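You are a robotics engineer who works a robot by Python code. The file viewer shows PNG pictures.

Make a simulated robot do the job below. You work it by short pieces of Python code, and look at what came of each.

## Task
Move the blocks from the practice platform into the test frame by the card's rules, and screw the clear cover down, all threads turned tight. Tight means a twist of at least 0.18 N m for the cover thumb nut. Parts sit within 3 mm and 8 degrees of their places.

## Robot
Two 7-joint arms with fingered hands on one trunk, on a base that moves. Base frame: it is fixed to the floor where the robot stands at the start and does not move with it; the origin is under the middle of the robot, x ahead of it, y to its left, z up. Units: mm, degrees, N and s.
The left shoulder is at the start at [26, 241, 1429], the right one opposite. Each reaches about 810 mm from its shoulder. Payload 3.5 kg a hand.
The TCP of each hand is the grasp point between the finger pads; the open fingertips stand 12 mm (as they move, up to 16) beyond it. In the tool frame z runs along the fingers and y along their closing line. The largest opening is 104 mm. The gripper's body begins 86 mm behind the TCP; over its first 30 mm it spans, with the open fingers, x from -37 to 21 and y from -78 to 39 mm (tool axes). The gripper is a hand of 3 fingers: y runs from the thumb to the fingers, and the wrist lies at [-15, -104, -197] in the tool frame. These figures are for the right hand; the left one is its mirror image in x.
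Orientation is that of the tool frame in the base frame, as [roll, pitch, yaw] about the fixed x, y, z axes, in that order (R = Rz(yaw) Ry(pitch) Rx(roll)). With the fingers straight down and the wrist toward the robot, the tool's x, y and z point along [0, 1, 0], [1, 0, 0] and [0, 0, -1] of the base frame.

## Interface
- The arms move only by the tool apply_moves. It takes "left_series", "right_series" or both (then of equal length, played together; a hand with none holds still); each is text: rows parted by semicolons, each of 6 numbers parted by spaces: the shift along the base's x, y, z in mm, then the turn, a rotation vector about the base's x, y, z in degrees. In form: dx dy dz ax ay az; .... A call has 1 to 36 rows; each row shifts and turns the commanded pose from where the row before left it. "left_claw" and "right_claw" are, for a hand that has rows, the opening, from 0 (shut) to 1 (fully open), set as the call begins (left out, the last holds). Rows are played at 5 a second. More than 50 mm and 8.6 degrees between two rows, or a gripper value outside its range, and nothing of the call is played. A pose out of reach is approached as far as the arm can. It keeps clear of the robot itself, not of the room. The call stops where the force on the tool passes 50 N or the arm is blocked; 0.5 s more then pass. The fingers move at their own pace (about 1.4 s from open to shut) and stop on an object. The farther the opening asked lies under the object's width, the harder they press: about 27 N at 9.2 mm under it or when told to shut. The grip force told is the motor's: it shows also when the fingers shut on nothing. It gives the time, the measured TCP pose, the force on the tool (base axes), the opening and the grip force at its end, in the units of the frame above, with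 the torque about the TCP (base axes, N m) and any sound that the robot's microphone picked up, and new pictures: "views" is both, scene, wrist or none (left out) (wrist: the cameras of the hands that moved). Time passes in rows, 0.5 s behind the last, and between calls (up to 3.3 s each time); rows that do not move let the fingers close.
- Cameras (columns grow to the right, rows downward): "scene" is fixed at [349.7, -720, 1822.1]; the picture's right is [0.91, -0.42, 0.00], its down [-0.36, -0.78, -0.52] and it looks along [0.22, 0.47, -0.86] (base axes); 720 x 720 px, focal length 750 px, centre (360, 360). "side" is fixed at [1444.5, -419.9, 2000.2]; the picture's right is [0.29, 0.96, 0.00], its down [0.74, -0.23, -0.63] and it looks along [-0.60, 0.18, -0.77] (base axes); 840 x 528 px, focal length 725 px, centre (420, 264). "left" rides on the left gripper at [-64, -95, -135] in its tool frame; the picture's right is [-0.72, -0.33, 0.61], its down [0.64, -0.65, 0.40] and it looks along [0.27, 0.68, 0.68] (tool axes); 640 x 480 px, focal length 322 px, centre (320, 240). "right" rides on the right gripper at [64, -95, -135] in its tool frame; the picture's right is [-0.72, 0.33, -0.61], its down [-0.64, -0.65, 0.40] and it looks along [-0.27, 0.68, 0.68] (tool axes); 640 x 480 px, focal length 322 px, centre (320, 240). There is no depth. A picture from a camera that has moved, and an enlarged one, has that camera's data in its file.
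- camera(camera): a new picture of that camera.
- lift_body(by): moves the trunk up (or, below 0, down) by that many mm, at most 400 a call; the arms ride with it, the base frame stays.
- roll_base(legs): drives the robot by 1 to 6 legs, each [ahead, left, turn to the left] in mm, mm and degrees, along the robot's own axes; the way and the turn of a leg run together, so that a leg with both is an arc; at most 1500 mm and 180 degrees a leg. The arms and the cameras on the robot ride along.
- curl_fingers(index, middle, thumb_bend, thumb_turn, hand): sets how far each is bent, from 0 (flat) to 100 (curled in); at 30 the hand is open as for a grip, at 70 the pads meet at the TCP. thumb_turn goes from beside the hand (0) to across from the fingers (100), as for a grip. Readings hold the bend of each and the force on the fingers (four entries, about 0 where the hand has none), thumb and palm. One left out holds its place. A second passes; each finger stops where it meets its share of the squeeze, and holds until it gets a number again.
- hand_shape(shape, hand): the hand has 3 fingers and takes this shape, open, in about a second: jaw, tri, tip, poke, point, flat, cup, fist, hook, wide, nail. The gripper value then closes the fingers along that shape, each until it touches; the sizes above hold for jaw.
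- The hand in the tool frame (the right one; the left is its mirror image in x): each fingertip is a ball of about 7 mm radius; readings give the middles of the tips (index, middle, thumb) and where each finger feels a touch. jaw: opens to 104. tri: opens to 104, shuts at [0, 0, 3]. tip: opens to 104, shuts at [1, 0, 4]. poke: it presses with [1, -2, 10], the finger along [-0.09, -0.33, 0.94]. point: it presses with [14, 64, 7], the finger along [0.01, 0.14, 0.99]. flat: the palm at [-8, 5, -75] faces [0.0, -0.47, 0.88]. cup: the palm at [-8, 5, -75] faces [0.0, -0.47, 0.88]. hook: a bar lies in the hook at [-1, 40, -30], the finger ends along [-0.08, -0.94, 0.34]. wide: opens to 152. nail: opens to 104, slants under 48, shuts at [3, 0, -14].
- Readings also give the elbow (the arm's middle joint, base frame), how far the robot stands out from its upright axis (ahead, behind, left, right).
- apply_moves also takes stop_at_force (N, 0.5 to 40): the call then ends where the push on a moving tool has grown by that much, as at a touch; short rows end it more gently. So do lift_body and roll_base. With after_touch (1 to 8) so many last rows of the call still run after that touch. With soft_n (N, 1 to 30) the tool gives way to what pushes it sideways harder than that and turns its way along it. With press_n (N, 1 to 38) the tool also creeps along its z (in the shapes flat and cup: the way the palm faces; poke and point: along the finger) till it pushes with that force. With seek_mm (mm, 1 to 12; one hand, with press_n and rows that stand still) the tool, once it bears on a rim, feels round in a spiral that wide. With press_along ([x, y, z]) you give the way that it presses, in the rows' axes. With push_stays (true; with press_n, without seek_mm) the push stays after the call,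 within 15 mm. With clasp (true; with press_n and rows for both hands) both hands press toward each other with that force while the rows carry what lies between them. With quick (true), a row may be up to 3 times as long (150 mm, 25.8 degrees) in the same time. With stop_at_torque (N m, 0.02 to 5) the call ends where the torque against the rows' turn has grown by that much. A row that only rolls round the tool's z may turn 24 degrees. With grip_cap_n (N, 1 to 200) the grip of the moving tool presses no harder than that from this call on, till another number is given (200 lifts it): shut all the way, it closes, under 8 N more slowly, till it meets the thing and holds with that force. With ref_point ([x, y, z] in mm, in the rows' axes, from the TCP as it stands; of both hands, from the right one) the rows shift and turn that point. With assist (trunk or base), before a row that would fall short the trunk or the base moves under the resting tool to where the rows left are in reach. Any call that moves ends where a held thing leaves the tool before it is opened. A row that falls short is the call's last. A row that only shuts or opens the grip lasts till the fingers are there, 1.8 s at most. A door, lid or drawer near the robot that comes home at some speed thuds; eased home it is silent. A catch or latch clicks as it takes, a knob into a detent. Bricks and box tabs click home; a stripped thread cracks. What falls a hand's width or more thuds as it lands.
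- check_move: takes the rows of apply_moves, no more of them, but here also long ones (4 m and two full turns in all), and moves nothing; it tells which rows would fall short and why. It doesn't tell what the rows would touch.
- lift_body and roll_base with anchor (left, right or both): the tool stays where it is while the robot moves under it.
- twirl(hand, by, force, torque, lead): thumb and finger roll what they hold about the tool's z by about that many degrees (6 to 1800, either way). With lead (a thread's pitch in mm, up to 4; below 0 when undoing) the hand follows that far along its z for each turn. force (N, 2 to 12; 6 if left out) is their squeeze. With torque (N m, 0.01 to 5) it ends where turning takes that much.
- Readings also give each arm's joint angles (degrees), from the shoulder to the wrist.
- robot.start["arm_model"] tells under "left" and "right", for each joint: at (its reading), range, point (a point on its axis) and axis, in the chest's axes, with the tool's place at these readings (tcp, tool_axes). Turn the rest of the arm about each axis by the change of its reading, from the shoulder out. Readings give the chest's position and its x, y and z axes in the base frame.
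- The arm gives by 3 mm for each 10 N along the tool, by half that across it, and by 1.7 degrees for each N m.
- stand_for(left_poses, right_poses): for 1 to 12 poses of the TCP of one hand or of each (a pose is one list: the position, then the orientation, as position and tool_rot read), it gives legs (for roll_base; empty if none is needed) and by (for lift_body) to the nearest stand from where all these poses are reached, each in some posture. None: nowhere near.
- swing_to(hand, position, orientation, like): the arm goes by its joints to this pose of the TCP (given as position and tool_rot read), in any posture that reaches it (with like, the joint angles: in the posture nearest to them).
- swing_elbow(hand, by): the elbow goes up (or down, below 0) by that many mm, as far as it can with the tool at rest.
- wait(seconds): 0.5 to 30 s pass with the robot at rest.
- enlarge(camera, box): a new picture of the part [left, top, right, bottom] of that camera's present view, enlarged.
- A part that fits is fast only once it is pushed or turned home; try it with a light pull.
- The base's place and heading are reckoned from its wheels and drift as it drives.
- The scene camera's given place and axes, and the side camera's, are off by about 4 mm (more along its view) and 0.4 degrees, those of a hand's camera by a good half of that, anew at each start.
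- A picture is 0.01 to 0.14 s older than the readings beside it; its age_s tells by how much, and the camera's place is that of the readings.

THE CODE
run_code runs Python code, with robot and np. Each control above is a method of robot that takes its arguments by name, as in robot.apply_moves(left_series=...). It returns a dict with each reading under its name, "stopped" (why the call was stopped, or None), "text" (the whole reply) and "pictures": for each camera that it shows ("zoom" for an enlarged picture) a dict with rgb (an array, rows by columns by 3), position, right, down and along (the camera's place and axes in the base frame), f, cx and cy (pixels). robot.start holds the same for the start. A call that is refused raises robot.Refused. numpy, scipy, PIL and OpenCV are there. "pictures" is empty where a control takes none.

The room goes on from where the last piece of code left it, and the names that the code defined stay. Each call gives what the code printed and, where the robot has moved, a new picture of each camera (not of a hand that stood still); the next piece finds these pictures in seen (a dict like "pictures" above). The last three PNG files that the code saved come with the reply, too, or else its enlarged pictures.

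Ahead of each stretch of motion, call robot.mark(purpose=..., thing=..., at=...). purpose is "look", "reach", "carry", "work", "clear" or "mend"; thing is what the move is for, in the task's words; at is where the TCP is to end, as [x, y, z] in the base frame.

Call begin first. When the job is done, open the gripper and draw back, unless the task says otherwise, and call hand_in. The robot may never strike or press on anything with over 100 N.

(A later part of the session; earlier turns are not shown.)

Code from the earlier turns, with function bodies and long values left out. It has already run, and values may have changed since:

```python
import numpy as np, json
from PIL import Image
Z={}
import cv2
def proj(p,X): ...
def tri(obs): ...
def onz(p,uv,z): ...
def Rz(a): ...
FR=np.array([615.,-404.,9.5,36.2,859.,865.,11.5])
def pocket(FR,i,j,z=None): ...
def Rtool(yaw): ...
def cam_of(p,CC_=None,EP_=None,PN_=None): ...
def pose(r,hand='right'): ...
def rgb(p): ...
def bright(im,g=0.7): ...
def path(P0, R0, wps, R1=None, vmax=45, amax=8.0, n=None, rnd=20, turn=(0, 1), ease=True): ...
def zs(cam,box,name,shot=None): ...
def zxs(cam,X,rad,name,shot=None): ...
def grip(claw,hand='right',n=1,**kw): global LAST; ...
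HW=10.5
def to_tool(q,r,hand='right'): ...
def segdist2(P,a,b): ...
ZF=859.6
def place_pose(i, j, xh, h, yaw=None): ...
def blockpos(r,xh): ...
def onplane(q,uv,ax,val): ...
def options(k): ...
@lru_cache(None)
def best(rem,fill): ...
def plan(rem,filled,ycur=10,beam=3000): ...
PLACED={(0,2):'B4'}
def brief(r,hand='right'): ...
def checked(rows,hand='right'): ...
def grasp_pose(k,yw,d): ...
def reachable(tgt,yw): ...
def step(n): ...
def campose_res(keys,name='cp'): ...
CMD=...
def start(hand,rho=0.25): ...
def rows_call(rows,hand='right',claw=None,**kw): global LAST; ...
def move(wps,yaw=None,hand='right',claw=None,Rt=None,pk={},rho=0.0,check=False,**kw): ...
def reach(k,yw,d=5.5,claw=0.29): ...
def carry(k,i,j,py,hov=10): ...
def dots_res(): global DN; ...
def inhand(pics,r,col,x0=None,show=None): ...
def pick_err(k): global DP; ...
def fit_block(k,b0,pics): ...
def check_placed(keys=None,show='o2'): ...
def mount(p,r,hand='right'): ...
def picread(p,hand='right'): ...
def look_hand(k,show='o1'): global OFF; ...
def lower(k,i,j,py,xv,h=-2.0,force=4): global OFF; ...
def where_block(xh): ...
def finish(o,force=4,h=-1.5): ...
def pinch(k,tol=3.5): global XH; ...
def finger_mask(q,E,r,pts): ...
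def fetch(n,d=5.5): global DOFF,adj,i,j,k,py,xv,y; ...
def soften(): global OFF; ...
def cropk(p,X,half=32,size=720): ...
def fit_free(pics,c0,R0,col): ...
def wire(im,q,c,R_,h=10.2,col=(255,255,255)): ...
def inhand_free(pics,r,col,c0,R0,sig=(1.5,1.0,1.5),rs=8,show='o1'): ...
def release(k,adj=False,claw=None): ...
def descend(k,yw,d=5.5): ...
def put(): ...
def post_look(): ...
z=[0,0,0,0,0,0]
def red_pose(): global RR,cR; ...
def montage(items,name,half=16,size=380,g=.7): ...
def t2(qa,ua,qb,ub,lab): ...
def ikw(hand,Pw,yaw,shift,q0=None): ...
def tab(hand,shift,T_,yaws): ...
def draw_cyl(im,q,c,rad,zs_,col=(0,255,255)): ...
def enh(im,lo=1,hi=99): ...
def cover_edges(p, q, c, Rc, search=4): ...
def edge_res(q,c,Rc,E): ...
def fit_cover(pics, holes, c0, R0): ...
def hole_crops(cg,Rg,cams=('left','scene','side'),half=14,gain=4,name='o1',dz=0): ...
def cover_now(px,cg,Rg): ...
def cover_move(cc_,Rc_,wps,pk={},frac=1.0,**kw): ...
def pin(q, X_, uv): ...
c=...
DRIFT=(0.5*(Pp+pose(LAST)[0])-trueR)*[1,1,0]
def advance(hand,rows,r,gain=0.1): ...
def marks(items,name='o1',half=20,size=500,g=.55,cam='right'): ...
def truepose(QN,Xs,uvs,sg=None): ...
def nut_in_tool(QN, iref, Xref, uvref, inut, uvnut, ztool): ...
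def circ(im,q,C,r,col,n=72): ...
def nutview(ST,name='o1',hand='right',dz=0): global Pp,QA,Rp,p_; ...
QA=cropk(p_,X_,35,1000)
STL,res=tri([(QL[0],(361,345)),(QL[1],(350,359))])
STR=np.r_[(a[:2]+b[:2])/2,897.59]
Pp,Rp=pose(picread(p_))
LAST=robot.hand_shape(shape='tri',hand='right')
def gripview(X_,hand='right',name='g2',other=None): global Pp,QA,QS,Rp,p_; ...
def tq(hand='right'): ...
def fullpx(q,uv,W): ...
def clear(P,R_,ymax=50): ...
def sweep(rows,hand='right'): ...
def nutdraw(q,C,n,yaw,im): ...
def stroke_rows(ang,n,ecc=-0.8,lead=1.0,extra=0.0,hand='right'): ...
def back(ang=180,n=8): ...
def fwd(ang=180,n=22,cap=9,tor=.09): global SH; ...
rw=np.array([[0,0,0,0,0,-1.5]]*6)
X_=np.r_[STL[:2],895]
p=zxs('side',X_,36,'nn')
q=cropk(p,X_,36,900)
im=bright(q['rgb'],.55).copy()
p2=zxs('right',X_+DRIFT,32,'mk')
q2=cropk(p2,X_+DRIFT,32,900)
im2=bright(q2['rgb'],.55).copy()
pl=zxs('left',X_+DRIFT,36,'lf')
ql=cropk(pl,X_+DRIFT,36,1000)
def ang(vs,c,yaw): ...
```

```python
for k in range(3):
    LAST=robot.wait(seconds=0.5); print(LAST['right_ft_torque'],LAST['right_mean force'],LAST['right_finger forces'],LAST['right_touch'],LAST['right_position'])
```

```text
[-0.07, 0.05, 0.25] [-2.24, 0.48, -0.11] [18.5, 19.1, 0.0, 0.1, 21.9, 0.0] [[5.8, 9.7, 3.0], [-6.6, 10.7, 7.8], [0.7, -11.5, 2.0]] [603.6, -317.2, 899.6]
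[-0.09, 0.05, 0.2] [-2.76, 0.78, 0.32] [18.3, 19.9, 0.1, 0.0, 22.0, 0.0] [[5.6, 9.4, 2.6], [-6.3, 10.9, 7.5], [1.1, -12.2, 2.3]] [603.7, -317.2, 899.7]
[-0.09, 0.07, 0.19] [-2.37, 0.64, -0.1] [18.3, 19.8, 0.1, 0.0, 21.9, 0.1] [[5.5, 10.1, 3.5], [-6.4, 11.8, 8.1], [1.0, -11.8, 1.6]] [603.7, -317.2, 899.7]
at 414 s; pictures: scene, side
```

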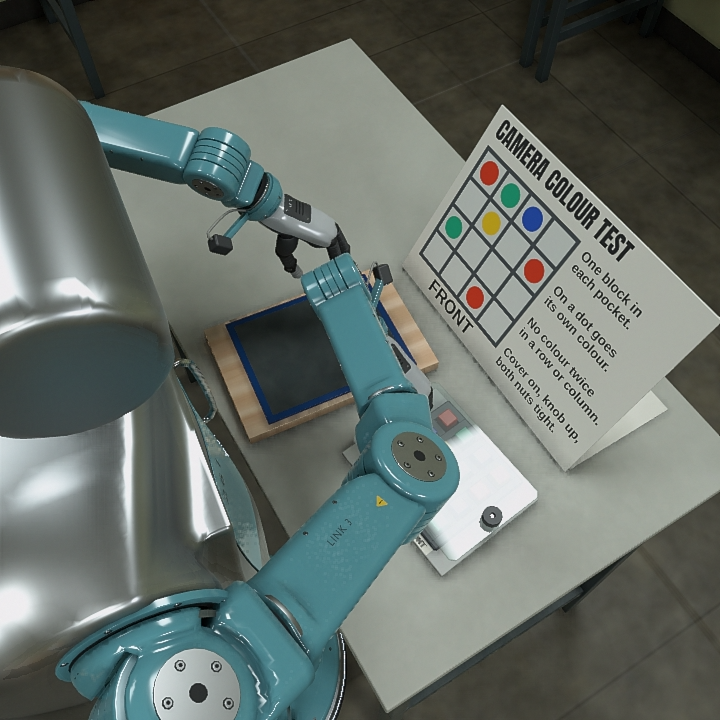

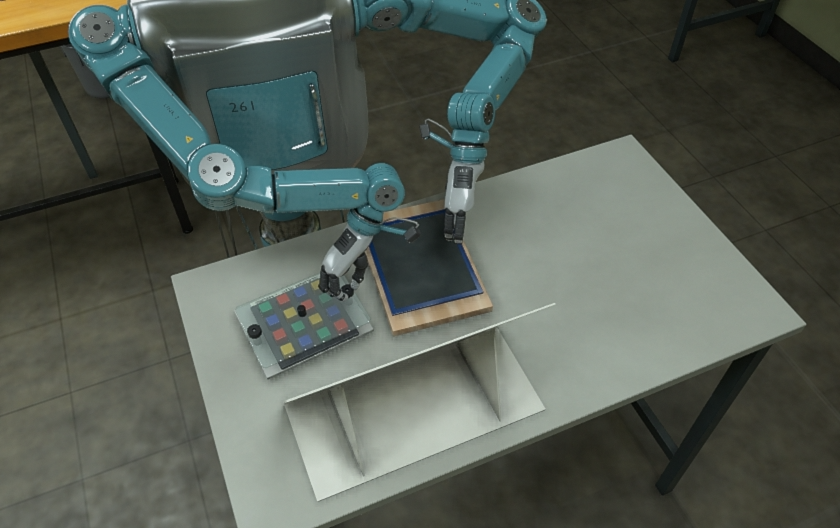

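```python
nt=Rp.T@(onz(QA,(302,296),Pp[2]+0.6)-Pp); print('nut in tool',nt)
R0=Rtool(-68.5); R1=Rtool(14.5); CMD['right'][1]=R0
d=(R0@np.r_[nt[:2]+[0,1.5],0])-(R1@np.array([0,-1.0+1.5,0])); print('shift',d)
robot.mark(purpose='mend',thing='cover thumb nut',at=[603,-317,901])
rows_call([z,[d[0],d[1],1.5,0,0,0]]+[[0,0,0,0,0,83/4]]*4,claw=.36); tq()
gripview(np.r_[STL[:2],900.7],name='g2')
```

```text
nut in tool [-0.66 -2.02 -0.62]
shift [-1.29  0.12 -0.  ]
e [0.05 0.06 3.15] t=417.1 P=[ 601.8 -316.2  904.4] rot=[179.8, 0.2, 104.0] F=[0.7, 0.9, 0.7] w=38.5 gf=0.0 ff=[0.0, 0.0, 0.0, 0.1, 0.0, 0.0] tips=[9.1, 26.3, 4.5],[-0.3, -27.1, 3.1]  
   torque [-0.05, 0.02, -0.04] touch None tips [[9.1, 26.3, 4.5], [-9.1, 26.0, 2.7], [-0.3, -27.1, 3.1]]
pic pose [ 601.02 -315.43  903.63]
at 417 s; pictures: scene, right, side, g2.png
```

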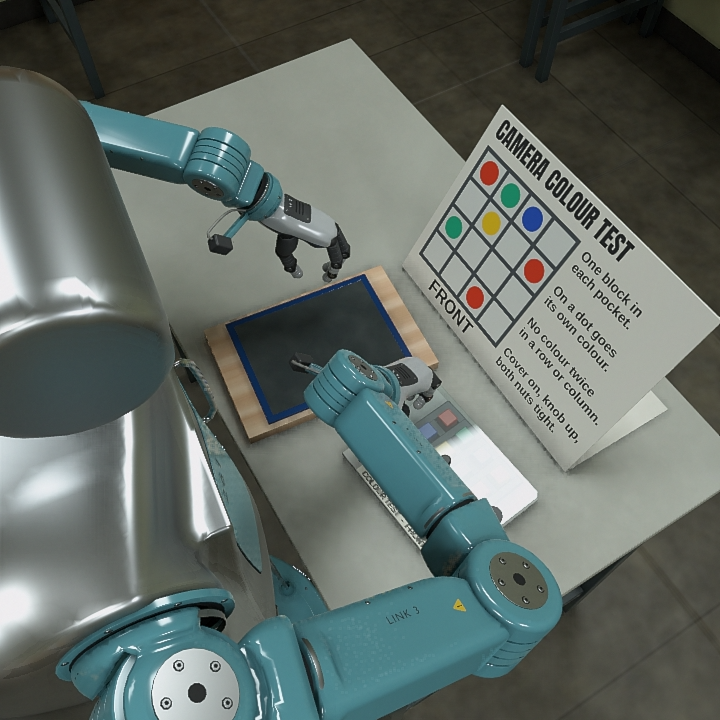

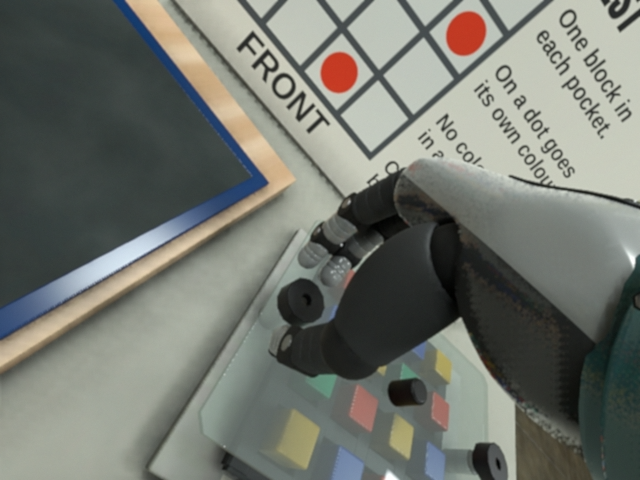

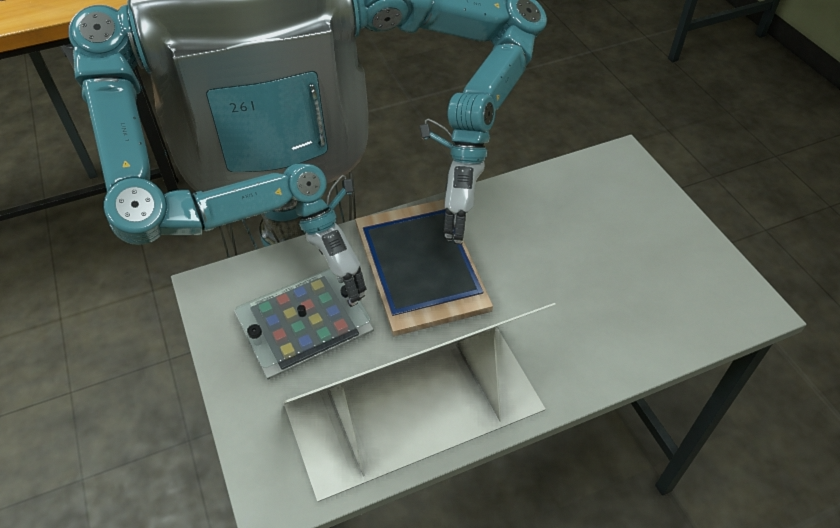

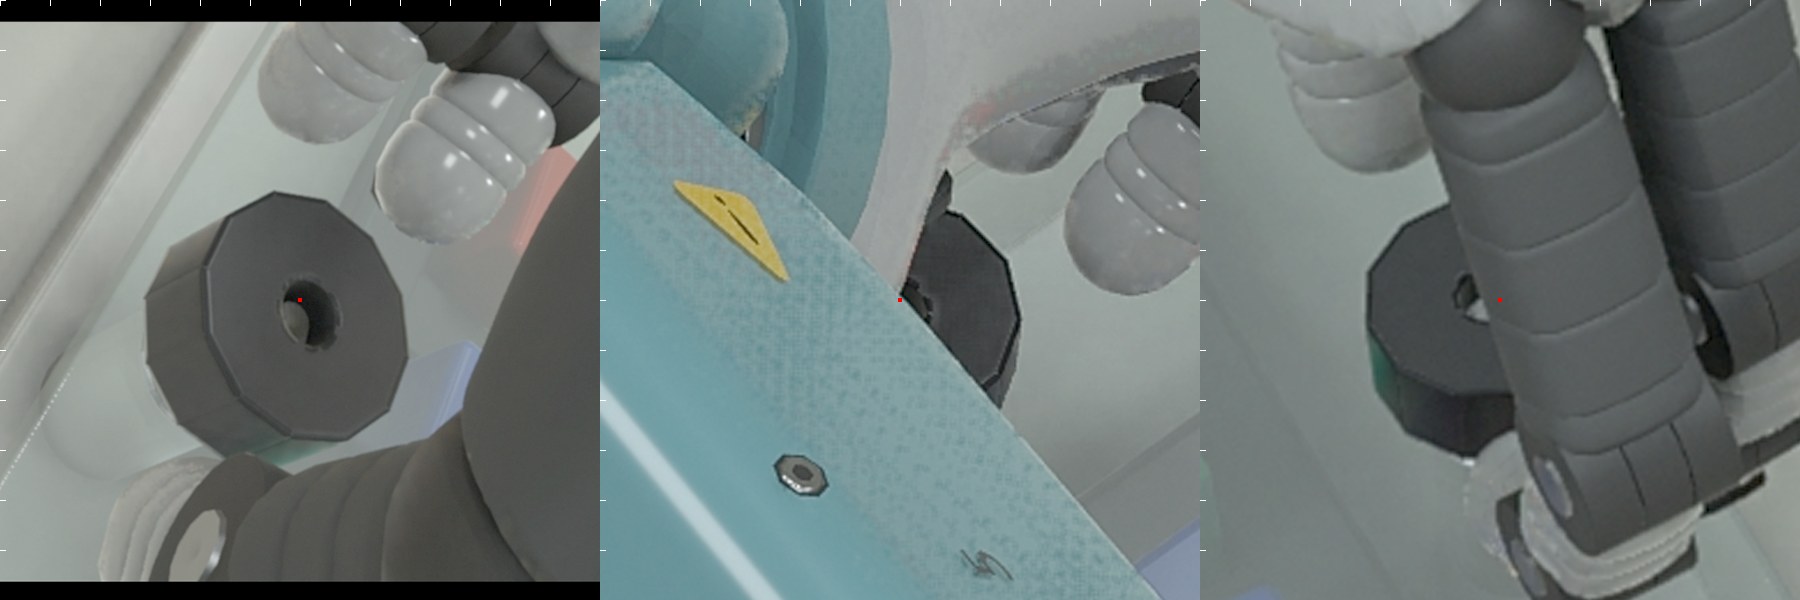

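```python
nt=Rp.T@(onz(QA,(310,313),Pp[2]-3.1)-Pp); print('nut in tool',nt)
d=Rtool(14.0)@np.r_[nt[:2]-[0,-1.2],0]; print(d)
robot.mark(purpose='work',thing='cover thumb nut',at=[602,-317,902])
rows_call([[.8*d[0],.8*d[1],-2.2,0,0,0]])
grip(0.0,grip_cap_n=24); tq()
gripview(np.r_[STL[:2],900.7],name='g2',other=np.r_[STR[:2],901.1])
```

```text
nut in tool [-1.54 -0.28  3.1 ]
[ 1.26 -1.28  0.  ]
e [-0.76 -1.32  1.03] t=417.6 P=[ 602.  -318.6  900.4] rot=[179.8, 0.1, 103.9] F=[0.7, -0.9, 0.3] w=38.5 gf=0.1 ff=[0.0, 0.0, 0.1, 0.0, 0.1, 0.1] tips=[9.1, 26.3, 4.5],[-0.3, -27.1, 3.1]  
t=418.9 P=[ 602.1 -318.6  900.3] rot=[179.8, 0.2, 103.7] F=[0.8, -0.8, 0.0] w=16.3 gf=17.2 ff=[7.8, 4.9, 0.1, 0.0, 11.9, 0.1] tips=[9.1, 15.1, 3.5],[0.0, -17.1, 3.2]  
   torque [0.01, -0.03, -0.03] touch [[8.2, 11.4, 4.1], [-6.3, 8.2, 4.5], [0.5, -12.5, 2.9]] tips [[9.1, 15.1, 3.5], [-8.6, 12.3, 3.3], [0.0, -17.1, 3.2]]
pic pose [ 602.56 -318.24  900.81]
at 419 s; pictures: scene, right, side, g2.png
```

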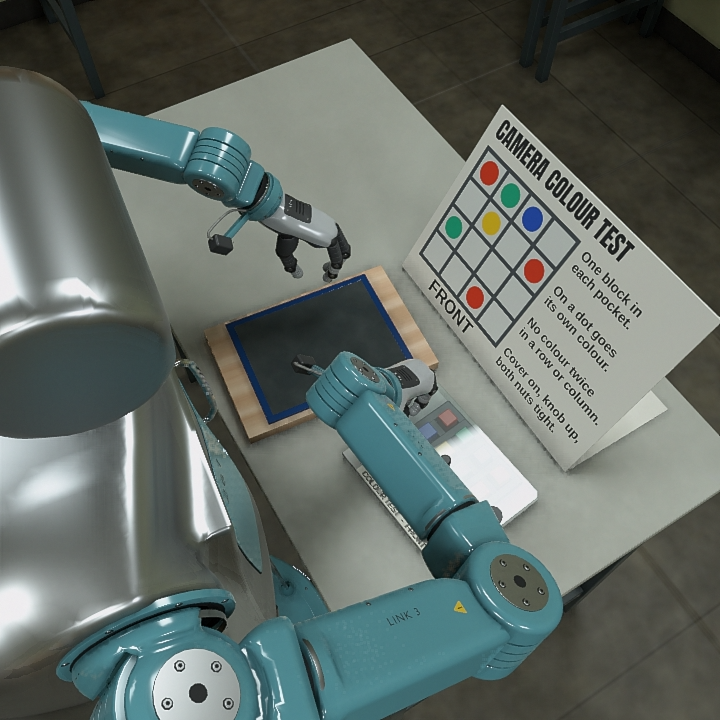

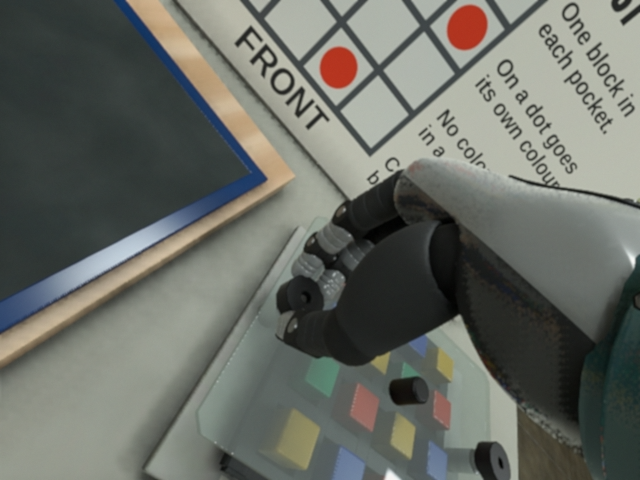

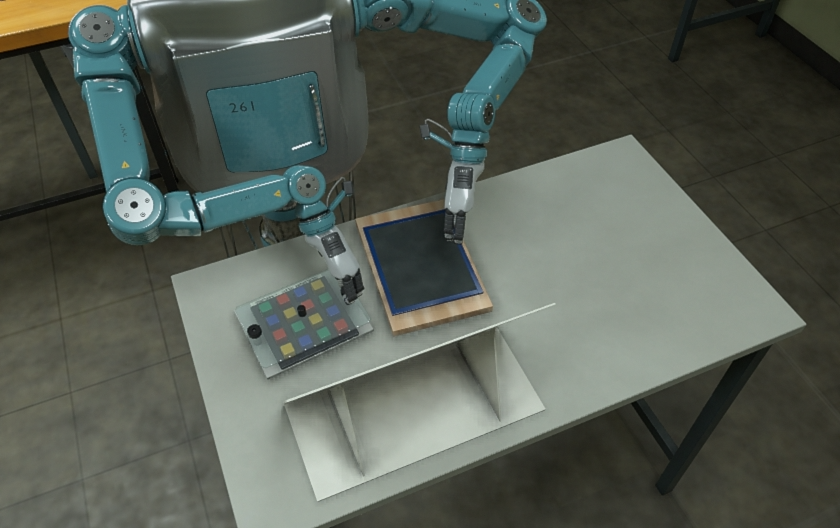

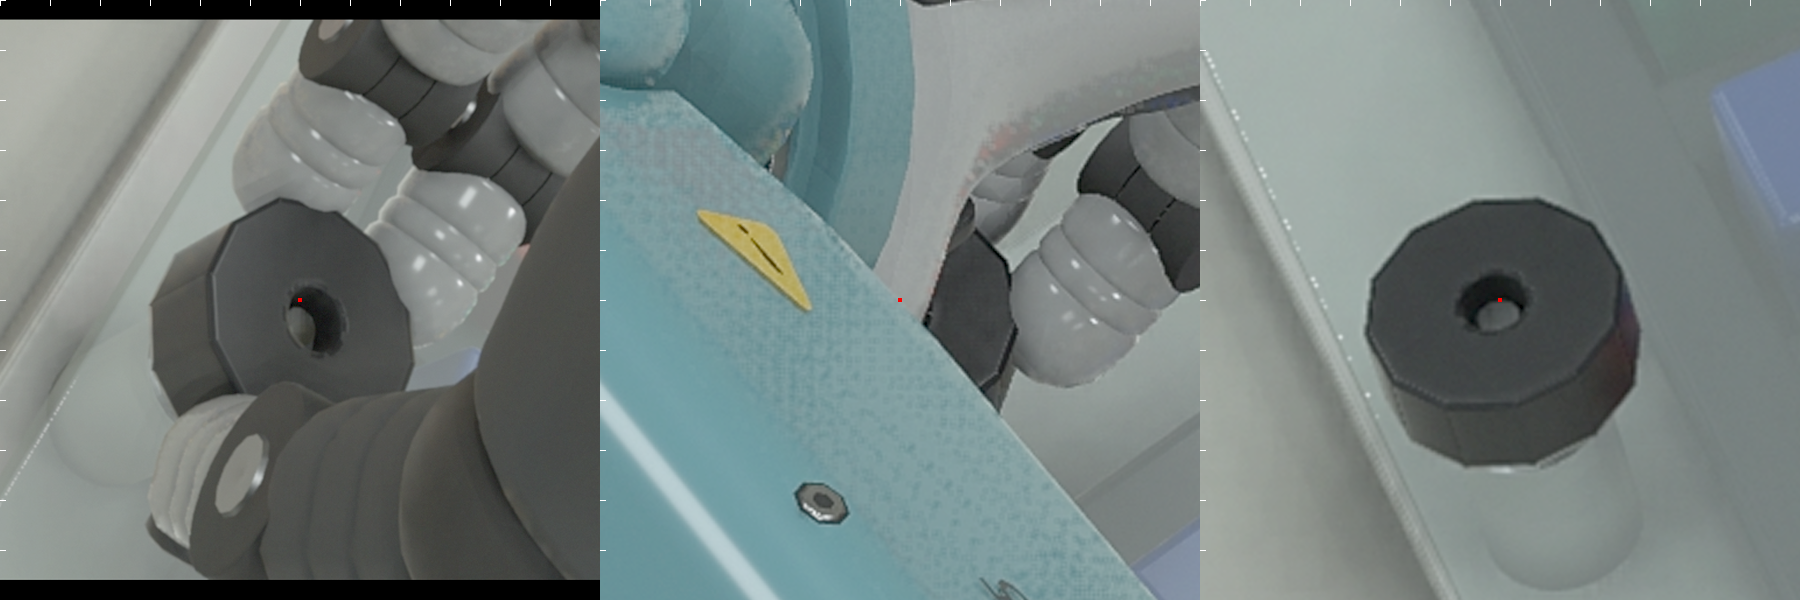

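```python
rw=np.array([z]+[[0,0,.03,0,0,-2.0]]*22)
rows_call(rw,stop_at_torque=0.28); print(LAST['stopped']); tq()
gripview(np.r_[STL[:2],900.7],name='g2',other=np.r_[STR[:2],901.1])
```

```text
e [ 0.41 -0.39  0.  ] t=422.4 P=[ 603.1 -317.8  901.1] rot=[179.7, -0.3, 84.2] F=[-1.5, -1.3, 0.4] w=13.1 gf=24.4 ff=[15.0, 10.6, 0.0, 0.0, 27.1, 0.1] tips=[9.1, 14.0, 3.9],[-2.7, -17.2, 1.8] stopped in row 12 (right hand): the torque grew by the amount asked; the commanded pose is 
stopped in row 12 (right hand): the torque grew by the amount asked; the commanded pose is now the measured one
   torque [0.03, -0.08, 0.31] touch [[7.5, 10.0, 4.0], [-7.6, 10.0, 3.4], [-0.6, -12.3, 2.1]] tips [[9.1, 14.0, 3.9], [-9.9, 13.9, 3.1], [-2.7, -17.2, 1.8]]
pic pose [ 601.7  -316.    900.78]
at 422 s; pictures: scene, right, side, g2.png
```

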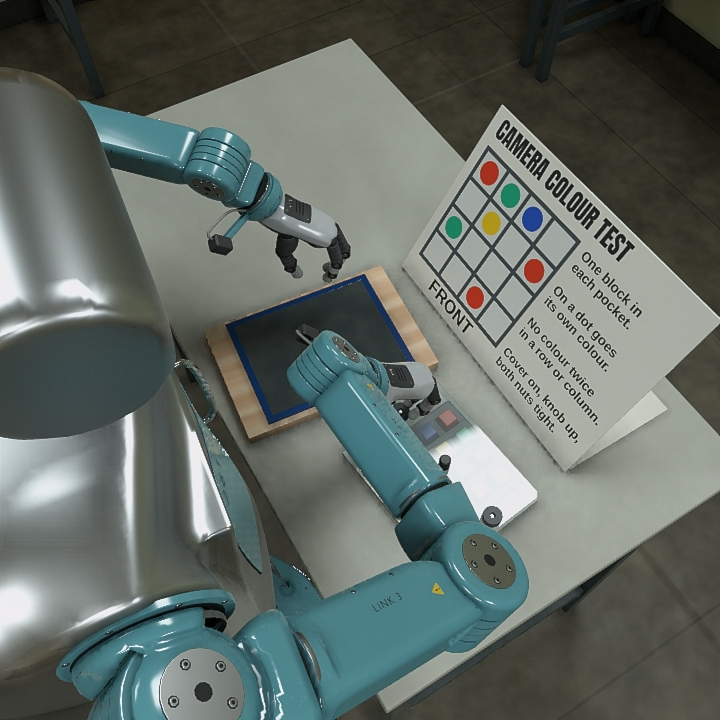

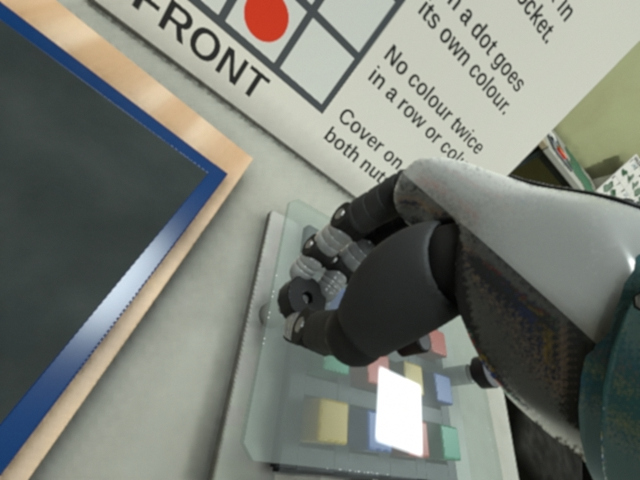

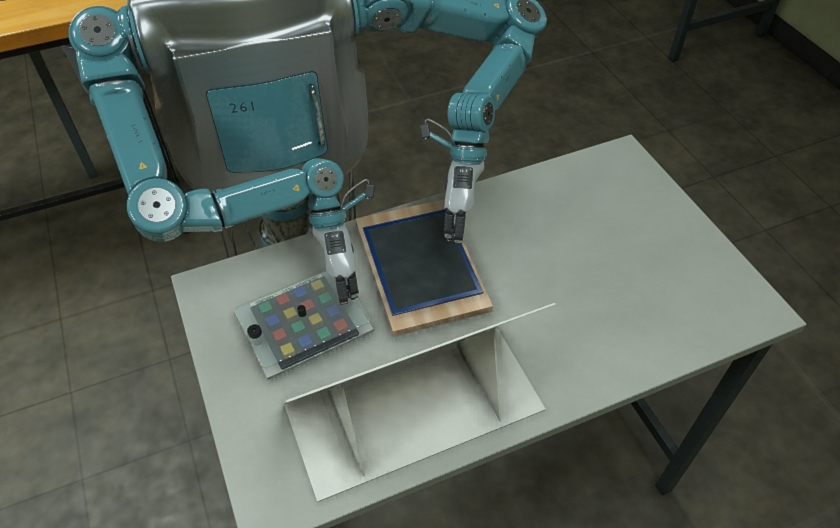

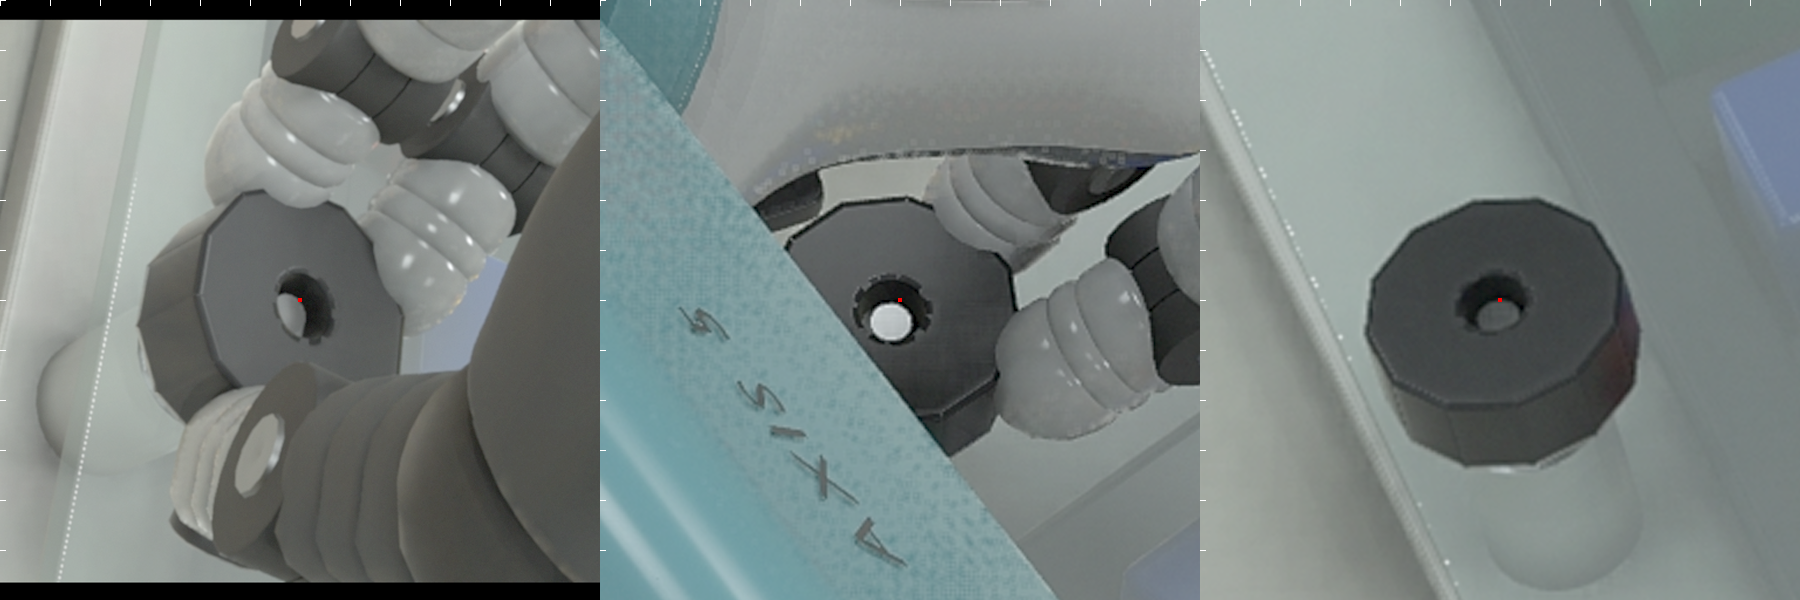

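```python
P,R_=pose(LAST); CMD['right']=[P-DRIFT,R_]; C0=CMD['right'][0].copy()
T=np.array([600,-670,1020.])
W=[C0+[0,0,80],T]; pk=dict(turn=(.2,1),vmax=40,rnd=30)
rows=path(*CMD['right'],W,Rtool(15),**pk); checked(rows,'right'); print(sweep(rows))
robot.mark(purpose='clear',thing='cover thumb nut',at=[601,-671,1020])
grip(0.42)
move(W,yaw=15,claw=.8,pk=pk)
a=zs('scene',[330,370,560,600],'fin_sc'); b=zs('side',[220,250,390,390],'fin_sd')
Image.fromarray(bright(rgb(a),.85)).save('g1.png'); Image.fromarray(bright(rgb(b),.8)).resize((1280,1056),Image.LANCZOS).save('g2.png'); print(rgb(b).shape)
```

```text
[119. 281. 304.]
t=423.9 P=[ 603.2 -317.5  901.2] rot=[179.7, -0.2, 83.8] F=[1.0, 0.1, 0.6] w=43.1 gf=0.0 ff=[0.0, 0.0, 0.0, 0.0, 0.0, 0.1] tips=[9.4, 28.7, 4.0],[-0.4, -29.8, 3.1]  
rows 15 e [-1.26 -0.25  0.5 ] t=427.2 P=[ 599.9 -671.6 1020.5] rot=[179.8, 0.0, 105.0] F=[-0.4, -0.3, -0.9] w=86.8 gf=0.1 ff=[0.0, 0.0, 0.0, 0.0, 0.1, 0.1] tips=[9.3, 48.9, 5.2],[-1.3, -49.8, 3.4]  
    miss [-0.1 -1.6  0.5]
(528, 840, 3)
at 427 s; pictures: scene, right, side, g1.png, g2.png
```

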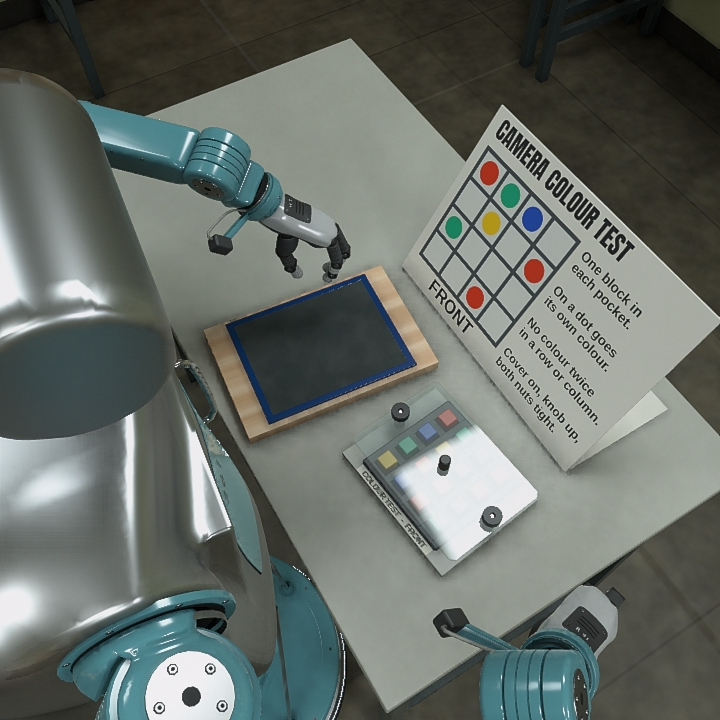

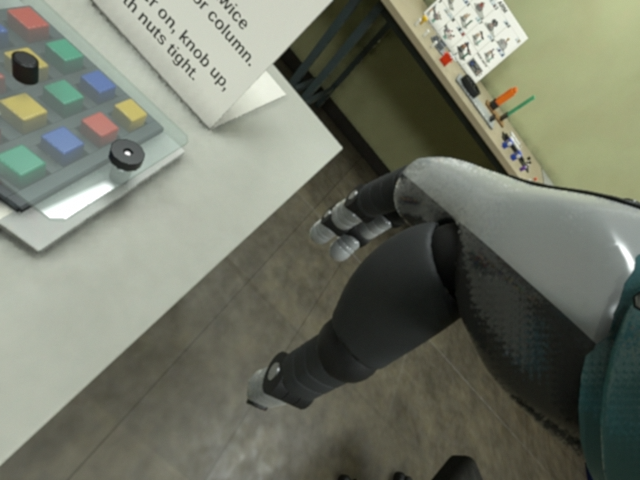

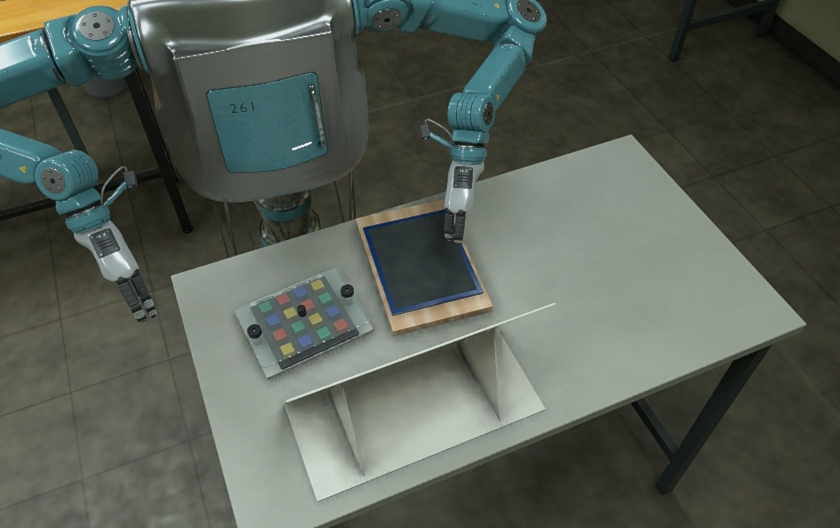

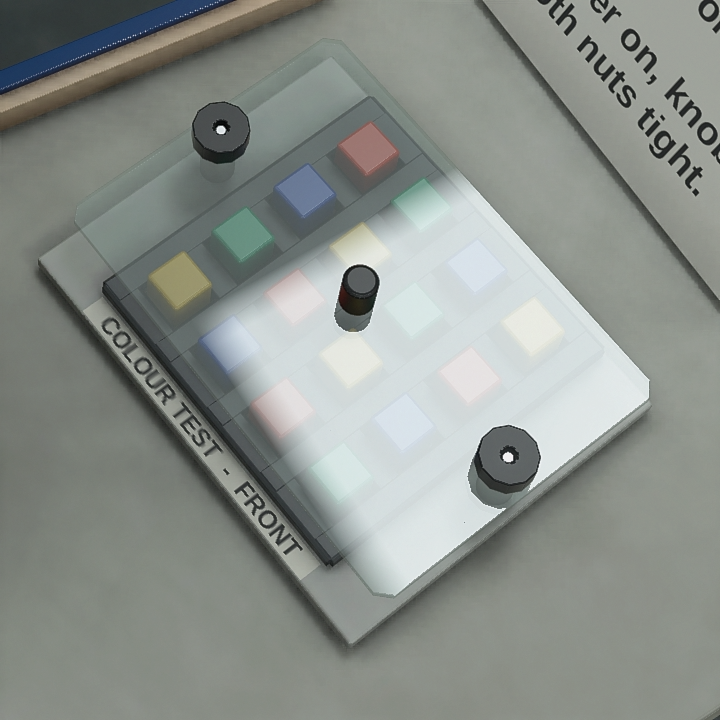

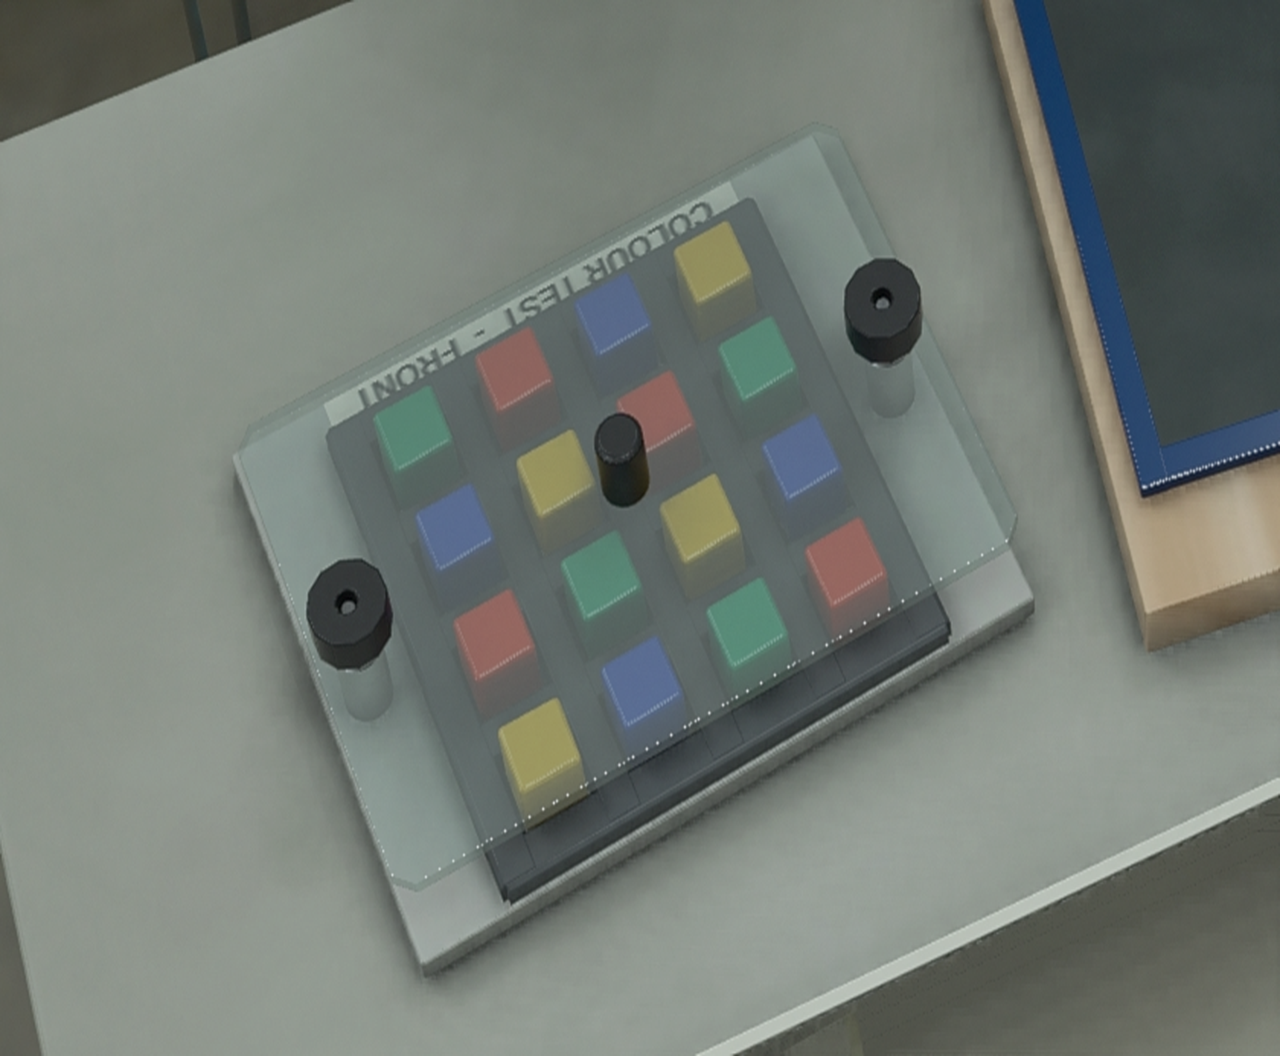

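```python
KN=np.r_[(STL[:2]+STR[:2])/2,906.]
QF=[];rowsI=[]
for cam in('scene','side'):
    r_=[]
    for X_ in(np.r_[STL[:2],901],KN,np.r_[STR[:2],901]):
        p=zxs(cam,X_,20,'nn'); q=cropk(p,X_,20,500); QF.append(q); im=bright(q['rgb'],.55).copy(); im[::50,:6]=255; im[:6,::50]=255; im[249:251,249:251]=(255,0,0); r_.append(im)
    rowsI.append(np.hstack(r_))
Image.fromarray(np.vstack(rowsI)).save('g1.png')
FR0=np.array(FR,float).copy(); print(FR0)
c=(STL+STR)/2+[-.3,-.3,0]; FR=np.array([c[0],c[1],np.degrees(np.arctan2(*(STR-STL)[[0,1]]*[1,-1]))]); print(FR, FR-FR0)
q=cam_of(zs('side',[235,275,375,363],'ck_sd')); im=bright(rgb(Z['ck_sd']),.8).copy()
for (i,j) in PLACED:
    Cc=pocket(FR,i,j,ZF+2*HW)
    pts=np.array([proj(q,Cc+Rz(FR[2])@np.array([sx*HW,sy*HW,0])) for sx,sy in((1,1),(1,-1),(-1,-1),(-1,1))])-.5
    cv2.polylines(im,[np.round(pts*16).astype(np.int32)],True,(255,255,255),1,cv2.LINE_AA,4)
Image.fromarray(im).resize((1680,1056),Image.LANCZOS).save('g2.png')
```

```text
[ 614.05 -408.34    9.62   36.11  859.9   865.     11.5 ]
Traceback (most recent call last):
  File "code138", line 10, in <module>
    c=(STL+STR)/2+[-.3,-.3,0]; FR=np.array([c[0],c[1],np.degrees(np.arctan2(*(STR-STL)[[0,1]]*[1,-1]))]); print(FR, FR-FR0)
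                                                                                                                    ~~^~~~
ValueError: operands could not be broadcast together with shapes (3,) (7,)
at 427 s; pictures: g1.png
```

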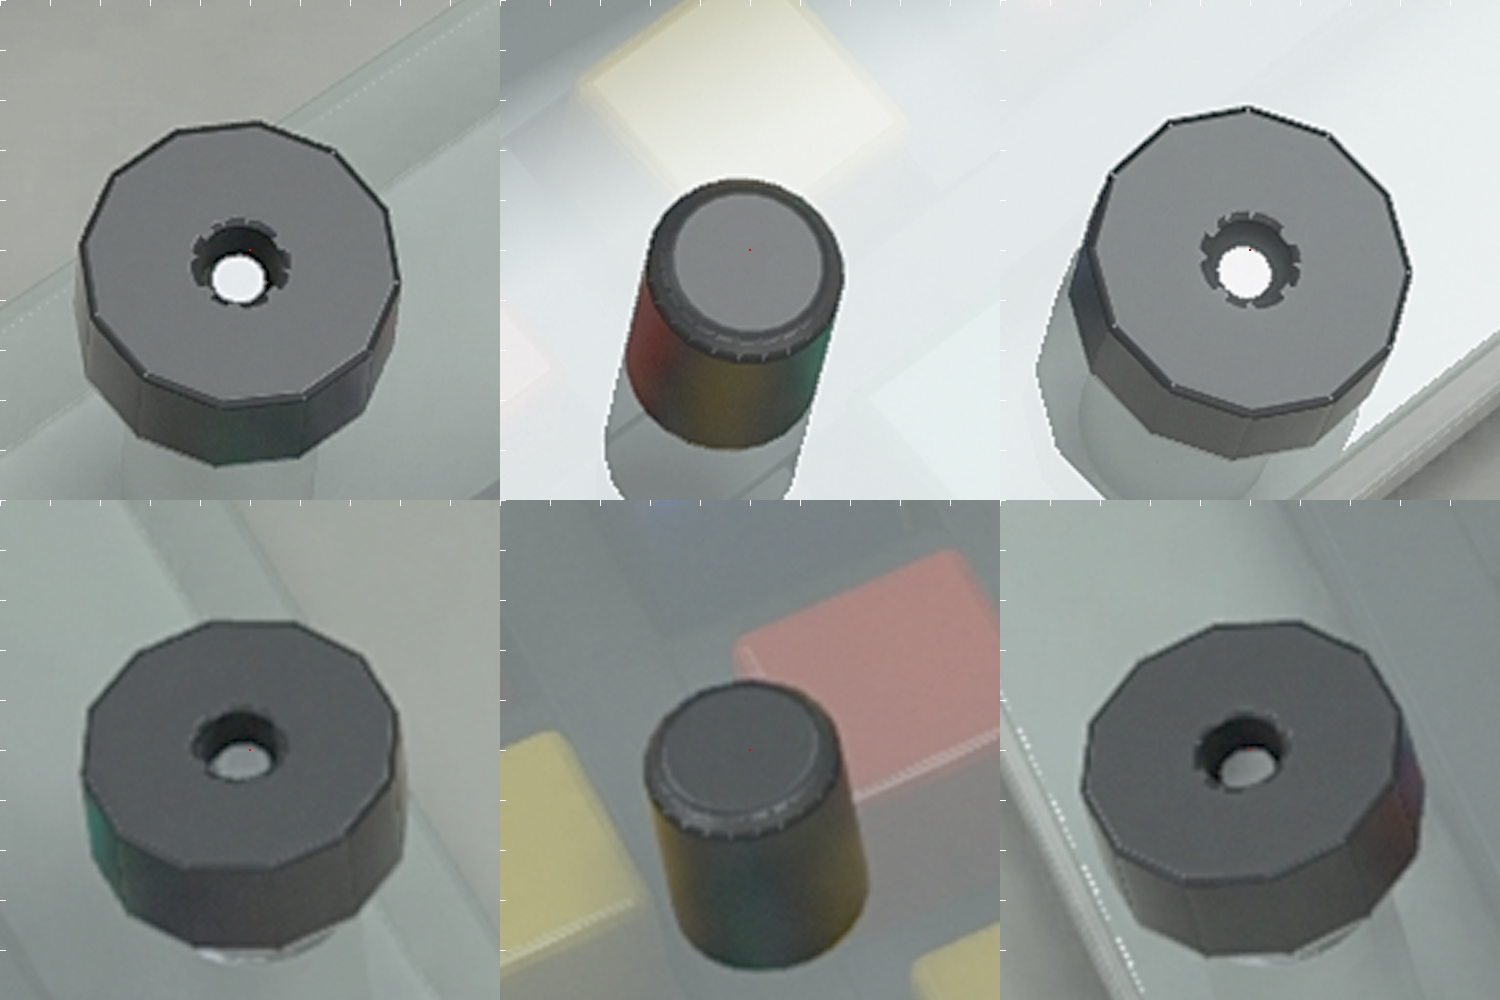

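```python
NL,e1=tri([(QF[0],(241,262)),(QF[3],(241,243))]); KN,e2=tri([(QF[1],(249,262)),(QF[4],(241,251))]); NR,e3=tri([(QF[2],(251,259)),(QF[5],(243,250))])
print(NL,e1,NR,e3,KN,e2,'cover off centre',KN[:2]-(NL+NR)[:2]/2)
FR=FR0.copy(); FR[:2]=(NL+NR)[:2]/2; FR[2]=np.degrees(np.arctan2(*(NR-NL)[[0,1]]*[1,-1])); print('frame moved',(FR-FR0)[:3])
q=cam_of(zs('side',[235,275,375,363],'ck_sd')); im=cv2.resize(bright(rgb(Z['ck_sd']),.8),(1680,1056),interpolation=cv2.INTER_CUBIC)
for (i,j) in PLACED:
    Cc=pocket(FR,i,j,ZF+2*HW)
    pts=np.array([proj(q,Cc+Rz(FR[2])@np.array([sx*HW,sy*HW,0])) for sx,sy in((1,1),(1,-1),(-1,-1),(-1,1))])*2-.5
    cv2.polylines(im,[np.round(pts*16).astype(np.int32)],True,(255,255,255),1,cv2.LINE_AA,4)
Image.fromarray(im).save('g2.png')
```

```text
[ 599.98 -315.81  900.75] [0.03, 0.03] [ 640.51 -499.9   900.84] [0.05, 0.05] [ 620.47 -408.01  905.56] [0.02, 0.02] cover off centre [ 0.23 -0.16]
frame moved [6.19 0.48 2.8 ]
at 427 s; pictures: g2.png
```

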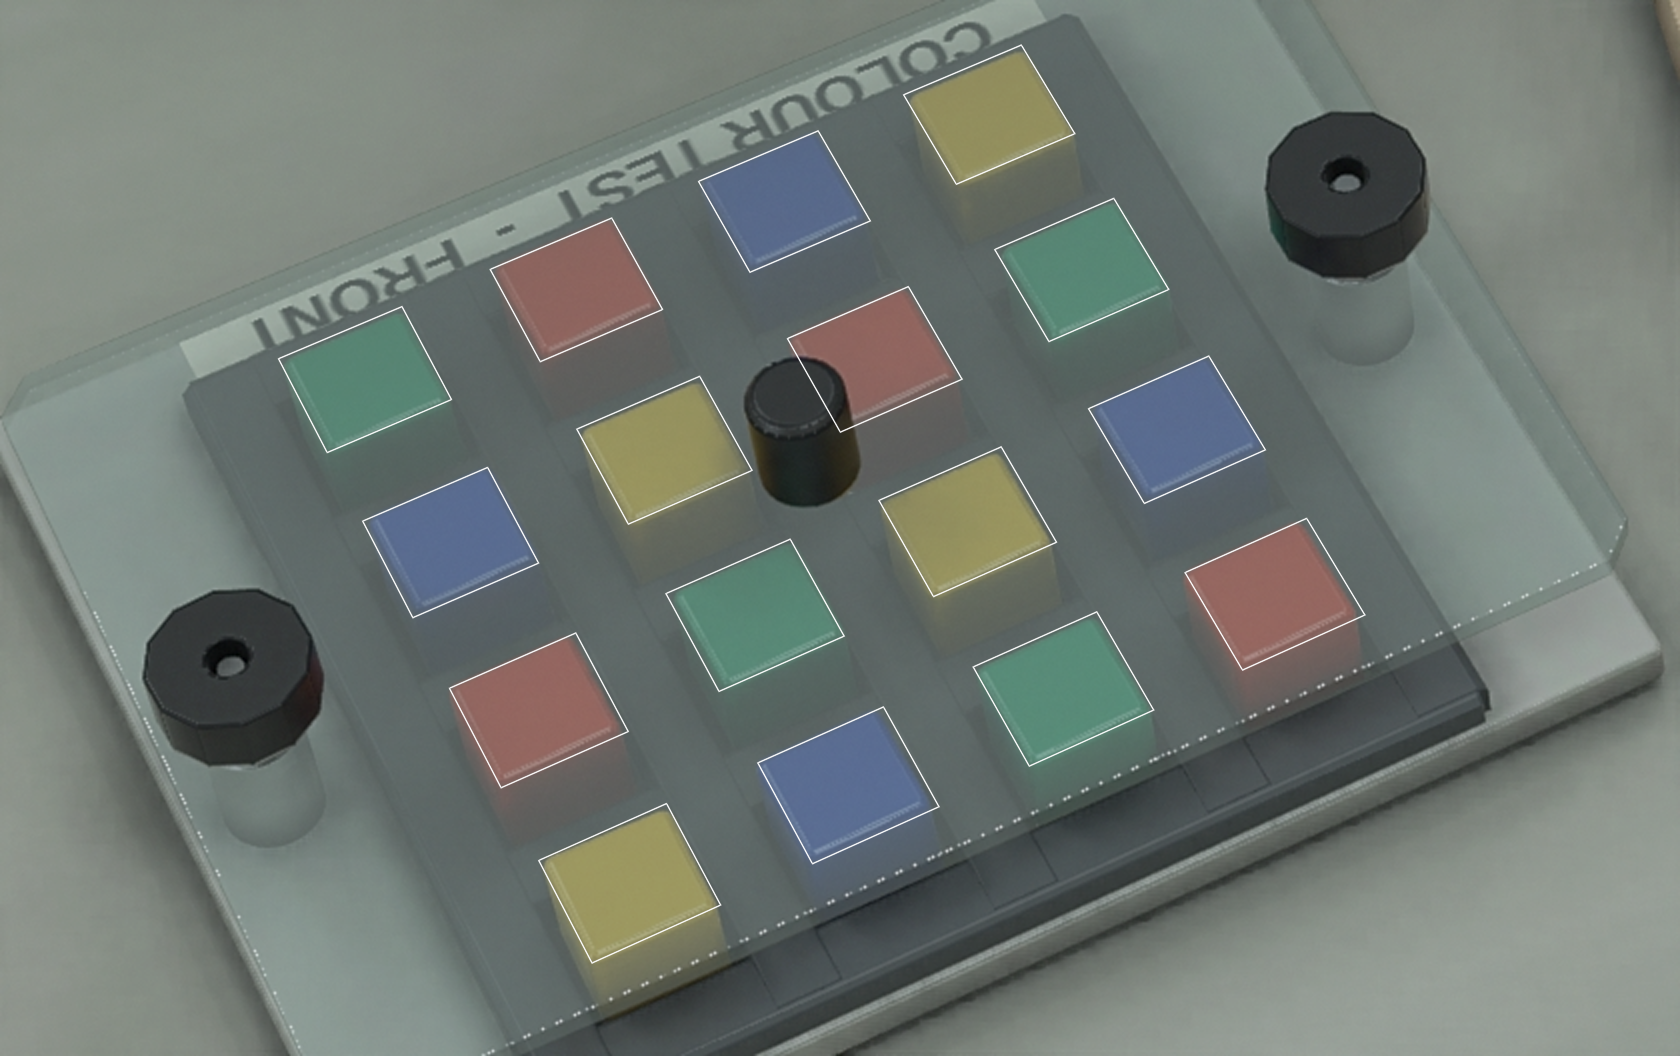

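Request:
hand_in()

```text
Handed in.
```

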